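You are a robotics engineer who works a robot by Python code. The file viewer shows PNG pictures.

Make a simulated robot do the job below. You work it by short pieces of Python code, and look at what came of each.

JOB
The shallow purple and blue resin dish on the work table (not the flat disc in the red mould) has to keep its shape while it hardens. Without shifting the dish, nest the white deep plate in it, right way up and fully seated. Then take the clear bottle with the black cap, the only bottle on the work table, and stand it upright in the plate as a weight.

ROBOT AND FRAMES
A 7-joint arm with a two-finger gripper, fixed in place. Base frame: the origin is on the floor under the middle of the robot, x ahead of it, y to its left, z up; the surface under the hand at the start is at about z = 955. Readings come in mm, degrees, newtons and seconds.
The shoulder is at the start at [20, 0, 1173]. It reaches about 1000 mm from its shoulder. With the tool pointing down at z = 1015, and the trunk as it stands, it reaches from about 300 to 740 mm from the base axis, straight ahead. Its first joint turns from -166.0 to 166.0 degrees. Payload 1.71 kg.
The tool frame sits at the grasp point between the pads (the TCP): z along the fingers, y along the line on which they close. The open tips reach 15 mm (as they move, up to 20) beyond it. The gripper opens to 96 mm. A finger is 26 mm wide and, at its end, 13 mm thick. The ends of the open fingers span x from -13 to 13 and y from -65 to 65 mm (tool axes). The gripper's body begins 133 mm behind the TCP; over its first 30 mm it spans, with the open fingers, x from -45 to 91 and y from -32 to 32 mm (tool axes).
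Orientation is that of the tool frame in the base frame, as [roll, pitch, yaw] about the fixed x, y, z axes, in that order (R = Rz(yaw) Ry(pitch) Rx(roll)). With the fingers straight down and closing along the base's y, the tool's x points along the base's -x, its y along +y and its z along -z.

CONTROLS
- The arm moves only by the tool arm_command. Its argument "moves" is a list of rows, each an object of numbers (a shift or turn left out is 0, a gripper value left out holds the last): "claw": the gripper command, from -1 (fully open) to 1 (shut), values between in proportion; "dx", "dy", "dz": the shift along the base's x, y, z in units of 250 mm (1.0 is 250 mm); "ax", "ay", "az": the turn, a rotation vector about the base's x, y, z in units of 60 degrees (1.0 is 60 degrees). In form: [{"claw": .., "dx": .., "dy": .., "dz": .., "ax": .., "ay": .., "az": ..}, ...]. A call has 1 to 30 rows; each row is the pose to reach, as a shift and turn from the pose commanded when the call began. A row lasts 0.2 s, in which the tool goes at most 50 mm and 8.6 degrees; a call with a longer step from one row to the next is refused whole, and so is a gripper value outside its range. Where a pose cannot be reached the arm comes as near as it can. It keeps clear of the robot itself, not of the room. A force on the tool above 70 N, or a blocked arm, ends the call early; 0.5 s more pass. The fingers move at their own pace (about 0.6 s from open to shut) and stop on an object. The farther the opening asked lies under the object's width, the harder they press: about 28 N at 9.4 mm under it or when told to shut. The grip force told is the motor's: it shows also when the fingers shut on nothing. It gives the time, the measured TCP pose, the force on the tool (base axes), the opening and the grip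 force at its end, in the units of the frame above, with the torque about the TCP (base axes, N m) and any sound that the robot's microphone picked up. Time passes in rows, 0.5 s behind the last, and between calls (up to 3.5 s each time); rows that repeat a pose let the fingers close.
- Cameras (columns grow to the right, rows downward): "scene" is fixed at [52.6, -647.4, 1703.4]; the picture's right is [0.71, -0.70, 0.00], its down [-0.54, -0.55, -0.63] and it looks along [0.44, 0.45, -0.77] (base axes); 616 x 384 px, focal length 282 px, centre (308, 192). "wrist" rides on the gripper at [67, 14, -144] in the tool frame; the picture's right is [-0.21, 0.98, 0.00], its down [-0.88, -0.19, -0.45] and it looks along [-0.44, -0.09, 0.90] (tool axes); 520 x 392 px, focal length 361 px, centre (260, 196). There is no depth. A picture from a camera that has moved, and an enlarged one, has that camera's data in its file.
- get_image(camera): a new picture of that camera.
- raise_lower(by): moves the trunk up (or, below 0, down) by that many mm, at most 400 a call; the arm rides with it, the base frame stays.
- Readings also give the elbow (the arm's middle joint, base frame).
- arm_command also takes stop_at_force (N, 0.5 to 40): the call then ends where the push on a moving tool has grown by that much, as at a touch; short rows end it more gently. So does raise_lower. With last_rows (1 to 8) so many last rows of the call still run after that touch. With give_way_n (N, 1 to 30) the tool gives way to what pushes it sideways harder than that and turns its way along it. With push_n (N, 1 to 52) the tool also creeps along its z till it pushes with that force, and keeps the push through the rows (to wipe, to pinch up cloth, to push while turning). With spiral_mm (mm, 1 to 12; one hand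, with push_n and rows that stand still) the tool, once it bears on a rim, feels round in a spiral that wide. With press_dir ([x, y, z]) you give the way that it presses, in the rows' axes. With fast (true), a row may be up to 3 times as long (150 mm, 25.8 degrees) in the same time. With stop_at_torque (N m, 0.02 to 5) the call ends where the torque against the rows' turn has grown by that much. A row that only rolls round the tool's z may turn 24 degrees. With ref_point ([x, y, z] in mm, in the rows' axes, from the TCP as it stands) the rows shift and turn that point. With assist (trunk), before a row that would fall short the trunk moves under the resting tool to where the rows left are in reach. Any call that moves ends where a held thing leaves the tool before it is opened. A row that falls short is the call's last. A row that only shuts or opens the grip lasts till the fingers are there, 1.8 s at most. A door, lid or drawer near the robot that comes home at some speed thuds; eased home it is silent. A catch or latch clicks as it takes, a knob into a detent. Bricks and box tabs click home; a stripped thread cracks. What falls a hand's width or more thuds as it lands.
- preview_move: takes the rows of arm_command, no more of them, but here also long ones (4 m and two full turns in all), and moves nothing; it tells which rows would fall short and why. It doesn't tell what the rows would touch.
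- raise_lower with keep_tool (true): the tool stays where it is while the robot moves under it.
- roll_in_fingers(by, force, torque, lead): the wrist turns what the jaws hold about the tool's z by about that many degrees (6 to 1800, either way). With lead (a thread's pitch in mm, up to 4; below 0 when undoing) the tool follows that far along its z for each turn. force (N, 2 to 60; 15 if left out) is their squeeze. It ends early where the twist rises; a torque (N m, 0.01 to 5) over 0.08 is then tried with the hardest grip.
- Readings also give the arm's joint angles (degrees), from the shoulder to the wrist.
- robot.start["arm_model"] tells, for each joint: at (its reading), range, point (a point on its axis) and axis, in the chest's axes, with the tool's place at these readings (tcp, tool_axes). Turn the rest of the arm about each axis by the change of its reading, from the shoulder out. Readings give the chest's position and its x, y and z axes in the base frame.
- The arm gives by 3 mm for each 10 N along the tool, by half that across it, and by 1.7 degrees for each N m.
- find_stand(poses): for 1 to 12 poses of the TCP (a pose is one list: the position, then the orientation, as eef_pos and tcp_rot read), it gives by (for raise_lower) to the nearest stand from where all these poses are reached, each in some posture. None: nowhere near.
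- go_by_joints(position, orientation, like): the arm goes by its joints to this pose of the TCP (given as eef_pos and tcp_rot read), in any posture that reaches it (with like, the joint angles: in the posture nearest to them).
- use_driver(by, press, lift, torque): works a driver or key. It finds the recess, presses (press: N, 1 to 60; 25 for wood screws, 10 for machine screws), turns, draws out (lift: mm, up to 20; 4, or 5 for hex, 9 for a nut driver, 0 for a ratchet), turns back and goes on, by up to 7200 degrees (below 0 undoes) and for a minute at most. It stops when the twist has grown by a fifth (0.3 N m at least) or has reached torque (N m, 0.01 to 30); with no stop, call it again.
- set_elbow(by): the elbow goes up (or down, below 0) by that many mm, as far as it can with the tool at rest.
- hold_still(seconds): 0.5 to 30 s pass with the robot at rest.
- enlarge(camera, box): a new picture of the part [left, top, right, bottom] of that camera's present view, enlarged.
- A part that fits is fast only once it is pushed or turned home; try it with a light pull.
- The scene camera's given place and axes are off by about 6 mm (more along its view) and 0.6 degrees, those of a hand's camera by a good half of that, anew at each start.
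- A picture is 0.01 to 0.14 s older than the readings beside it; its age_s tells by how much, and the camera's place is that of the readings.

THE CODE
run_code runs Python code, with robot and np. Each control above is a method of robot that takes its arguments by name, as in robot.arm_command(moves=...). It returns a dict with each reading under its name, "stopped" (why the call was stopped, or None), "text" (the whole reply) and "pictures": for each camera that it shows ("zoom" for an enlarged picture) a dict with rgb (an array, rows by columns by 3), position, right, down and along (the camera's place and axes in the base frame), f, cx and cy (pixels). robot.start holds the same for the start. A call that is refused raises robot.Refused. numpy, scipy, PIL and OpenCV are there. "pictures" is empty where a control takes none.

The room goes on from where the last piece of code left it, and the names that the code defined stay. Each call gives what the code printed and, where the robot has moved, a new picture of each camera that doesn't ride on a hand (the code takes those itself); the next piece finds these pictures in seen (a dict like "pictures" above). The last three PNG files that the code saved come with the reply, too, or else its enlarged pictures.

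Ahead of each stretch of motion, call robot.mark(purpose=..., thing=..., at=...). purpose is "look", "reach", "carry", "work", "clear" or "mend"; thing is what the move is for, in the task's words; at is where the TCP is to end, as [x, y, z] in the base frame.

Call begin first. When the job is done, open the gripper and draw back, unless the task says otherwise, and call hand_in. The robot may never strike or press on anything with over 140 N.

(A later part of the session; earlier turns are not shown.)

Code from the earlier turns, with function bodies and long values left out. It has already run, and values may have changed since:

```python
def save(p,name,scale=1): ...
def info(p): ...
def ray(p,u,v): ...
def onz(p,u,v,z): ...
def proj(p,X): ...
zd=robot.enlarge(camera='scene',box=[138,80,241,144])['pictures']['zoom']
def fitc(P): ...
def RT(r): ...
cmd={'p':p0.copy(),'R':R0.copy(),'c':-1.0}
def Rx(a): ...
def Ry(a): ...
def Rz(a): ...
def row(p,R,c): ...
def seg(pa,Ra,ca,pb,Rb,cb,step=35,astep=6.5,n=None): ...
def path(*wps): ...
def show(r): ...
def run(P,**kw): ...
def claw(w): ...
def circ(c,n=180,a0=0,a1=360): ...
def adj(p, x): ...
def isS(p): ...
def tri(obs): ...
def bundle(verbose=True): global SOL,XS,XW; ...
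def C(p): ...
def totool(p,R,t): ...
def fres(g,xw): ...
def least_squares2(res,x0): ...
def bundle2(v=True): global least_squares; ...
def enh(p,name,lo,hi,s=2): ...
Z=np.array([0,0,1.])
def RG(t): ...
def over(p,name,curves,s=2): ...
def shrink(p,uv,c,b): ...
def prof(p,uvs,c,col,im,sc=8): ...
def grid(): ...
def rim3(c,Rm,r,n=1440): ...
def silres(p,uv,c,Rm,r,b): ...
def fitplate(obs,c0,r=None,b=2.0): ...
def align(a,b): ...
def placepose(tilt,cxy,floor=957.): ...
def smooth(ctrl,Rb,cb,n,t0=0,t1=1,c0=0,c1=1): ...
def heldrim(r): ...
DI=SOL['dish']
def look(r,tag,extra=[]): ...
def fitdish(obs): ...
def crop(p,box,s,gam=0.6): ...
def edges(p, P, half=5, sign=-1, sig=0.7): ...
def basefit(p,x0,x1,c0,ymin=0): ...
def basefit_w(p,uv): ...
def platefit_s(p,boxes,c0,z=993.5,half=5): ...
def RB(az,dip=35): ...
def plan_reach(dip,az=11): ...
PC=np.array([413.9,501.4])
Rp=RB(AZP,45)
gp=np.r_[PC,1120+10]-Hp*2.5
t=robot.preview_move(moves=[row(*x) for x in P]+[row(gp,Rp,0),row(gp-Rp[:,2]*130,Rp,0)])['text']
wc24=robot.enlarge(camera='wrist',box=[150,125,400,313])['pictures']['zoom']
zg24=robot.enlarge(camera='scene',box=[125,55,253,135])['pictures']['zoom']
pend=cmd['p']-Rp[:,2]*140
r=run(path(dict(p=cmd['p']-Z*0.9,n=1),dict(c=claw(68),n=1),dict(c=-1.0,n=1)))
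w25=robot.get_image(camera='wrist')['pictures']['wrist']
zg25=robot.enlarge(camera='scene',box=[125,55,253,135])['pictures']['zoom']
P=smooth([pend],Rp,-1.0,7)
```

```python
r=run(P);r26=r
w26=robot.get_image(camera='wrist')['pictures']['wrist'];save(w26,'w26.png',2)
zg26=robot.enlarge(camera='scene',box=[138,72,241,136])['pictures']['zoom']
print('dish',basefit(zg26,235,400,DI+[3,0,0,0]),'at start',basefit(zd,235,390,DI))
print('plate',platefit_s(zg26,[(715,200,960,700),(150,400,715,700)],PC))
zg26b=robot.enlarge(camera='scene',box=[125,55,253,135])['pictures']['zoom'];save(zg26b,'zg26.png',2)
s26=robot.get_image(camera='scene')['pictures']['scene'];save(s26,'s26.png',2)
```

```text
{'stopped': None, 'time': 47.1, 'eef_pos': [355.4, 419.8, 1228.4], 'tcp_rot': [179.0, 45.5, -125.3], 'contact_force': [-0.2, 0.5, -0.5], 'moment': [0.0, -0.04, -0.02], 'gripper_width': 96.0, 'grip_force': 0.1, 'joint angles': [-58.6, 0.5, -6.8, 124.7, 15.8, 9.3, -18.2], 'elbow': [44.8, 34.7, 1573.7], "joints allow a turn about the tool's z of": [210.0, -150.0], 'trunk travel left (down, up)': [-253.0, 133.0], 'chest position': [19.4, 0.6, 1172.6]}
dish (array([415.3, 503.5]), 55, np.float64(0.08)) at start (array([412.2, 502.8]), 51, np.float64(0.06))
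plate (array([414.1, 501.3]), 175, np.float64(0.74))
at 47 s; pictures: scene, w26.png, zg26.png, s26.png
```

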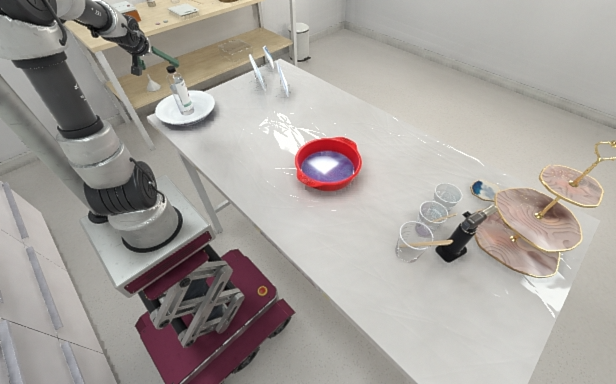

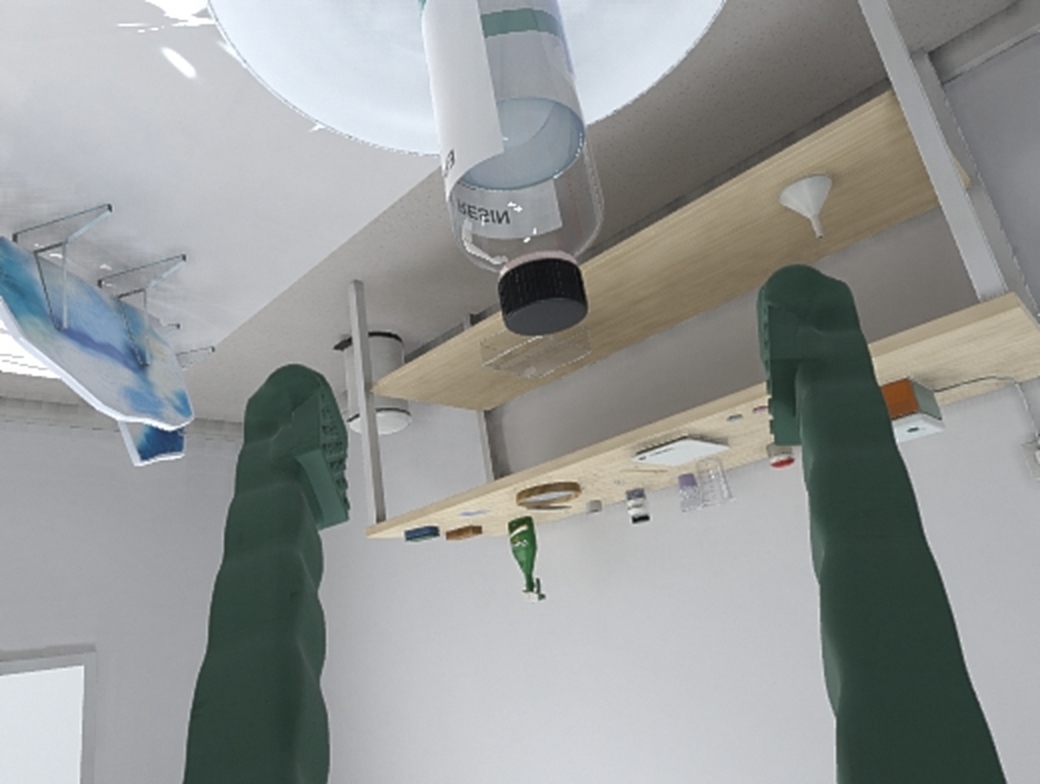

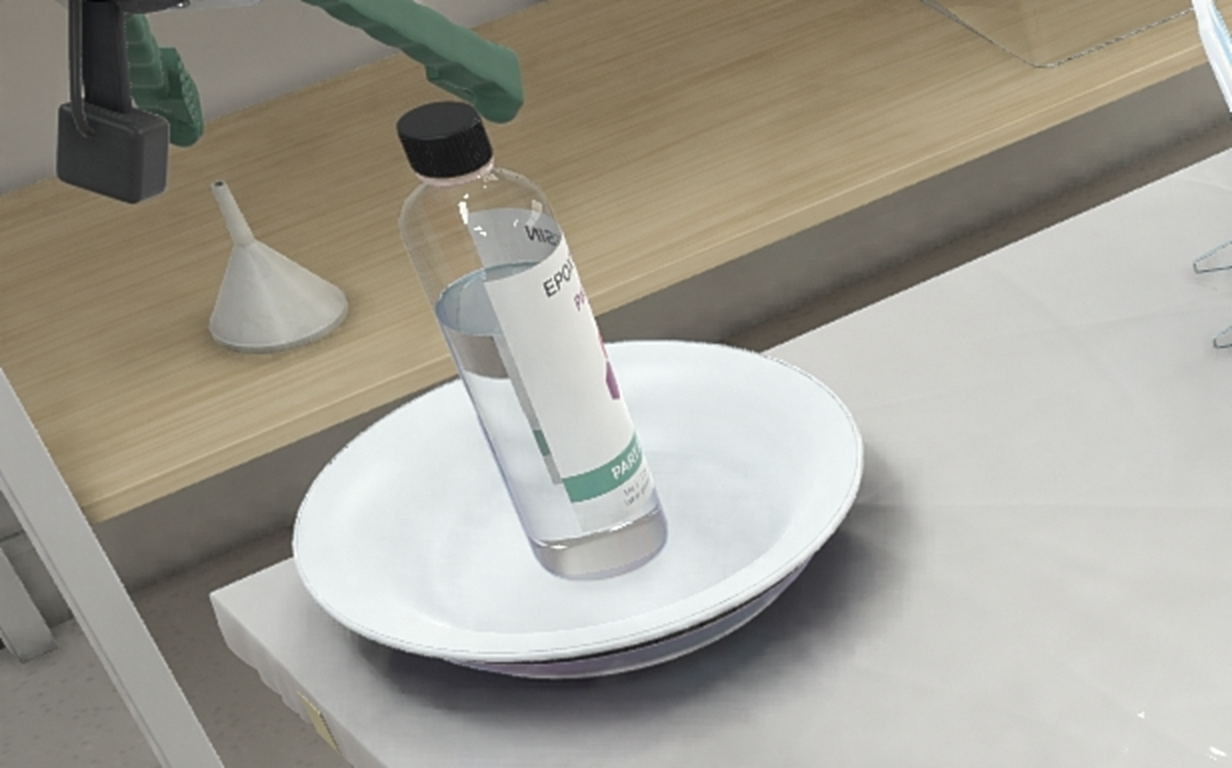

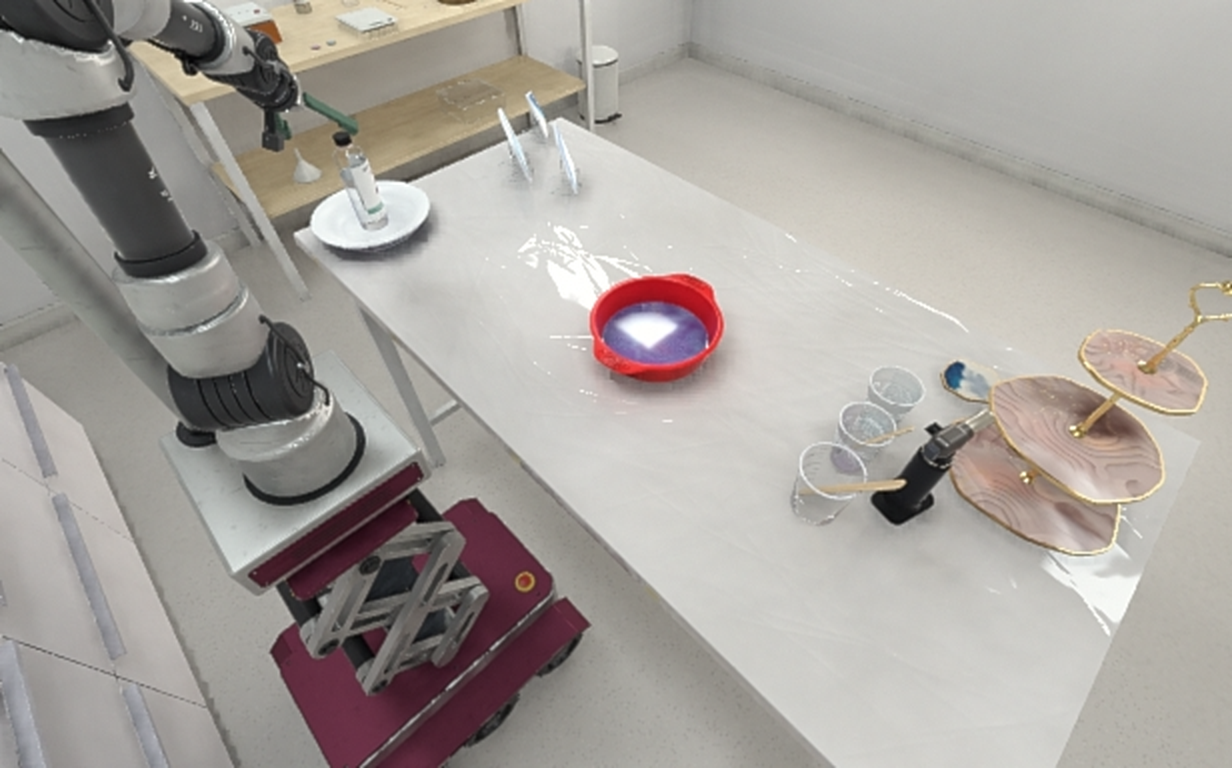

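Request:
hand_in()

```text
Handed in.
```

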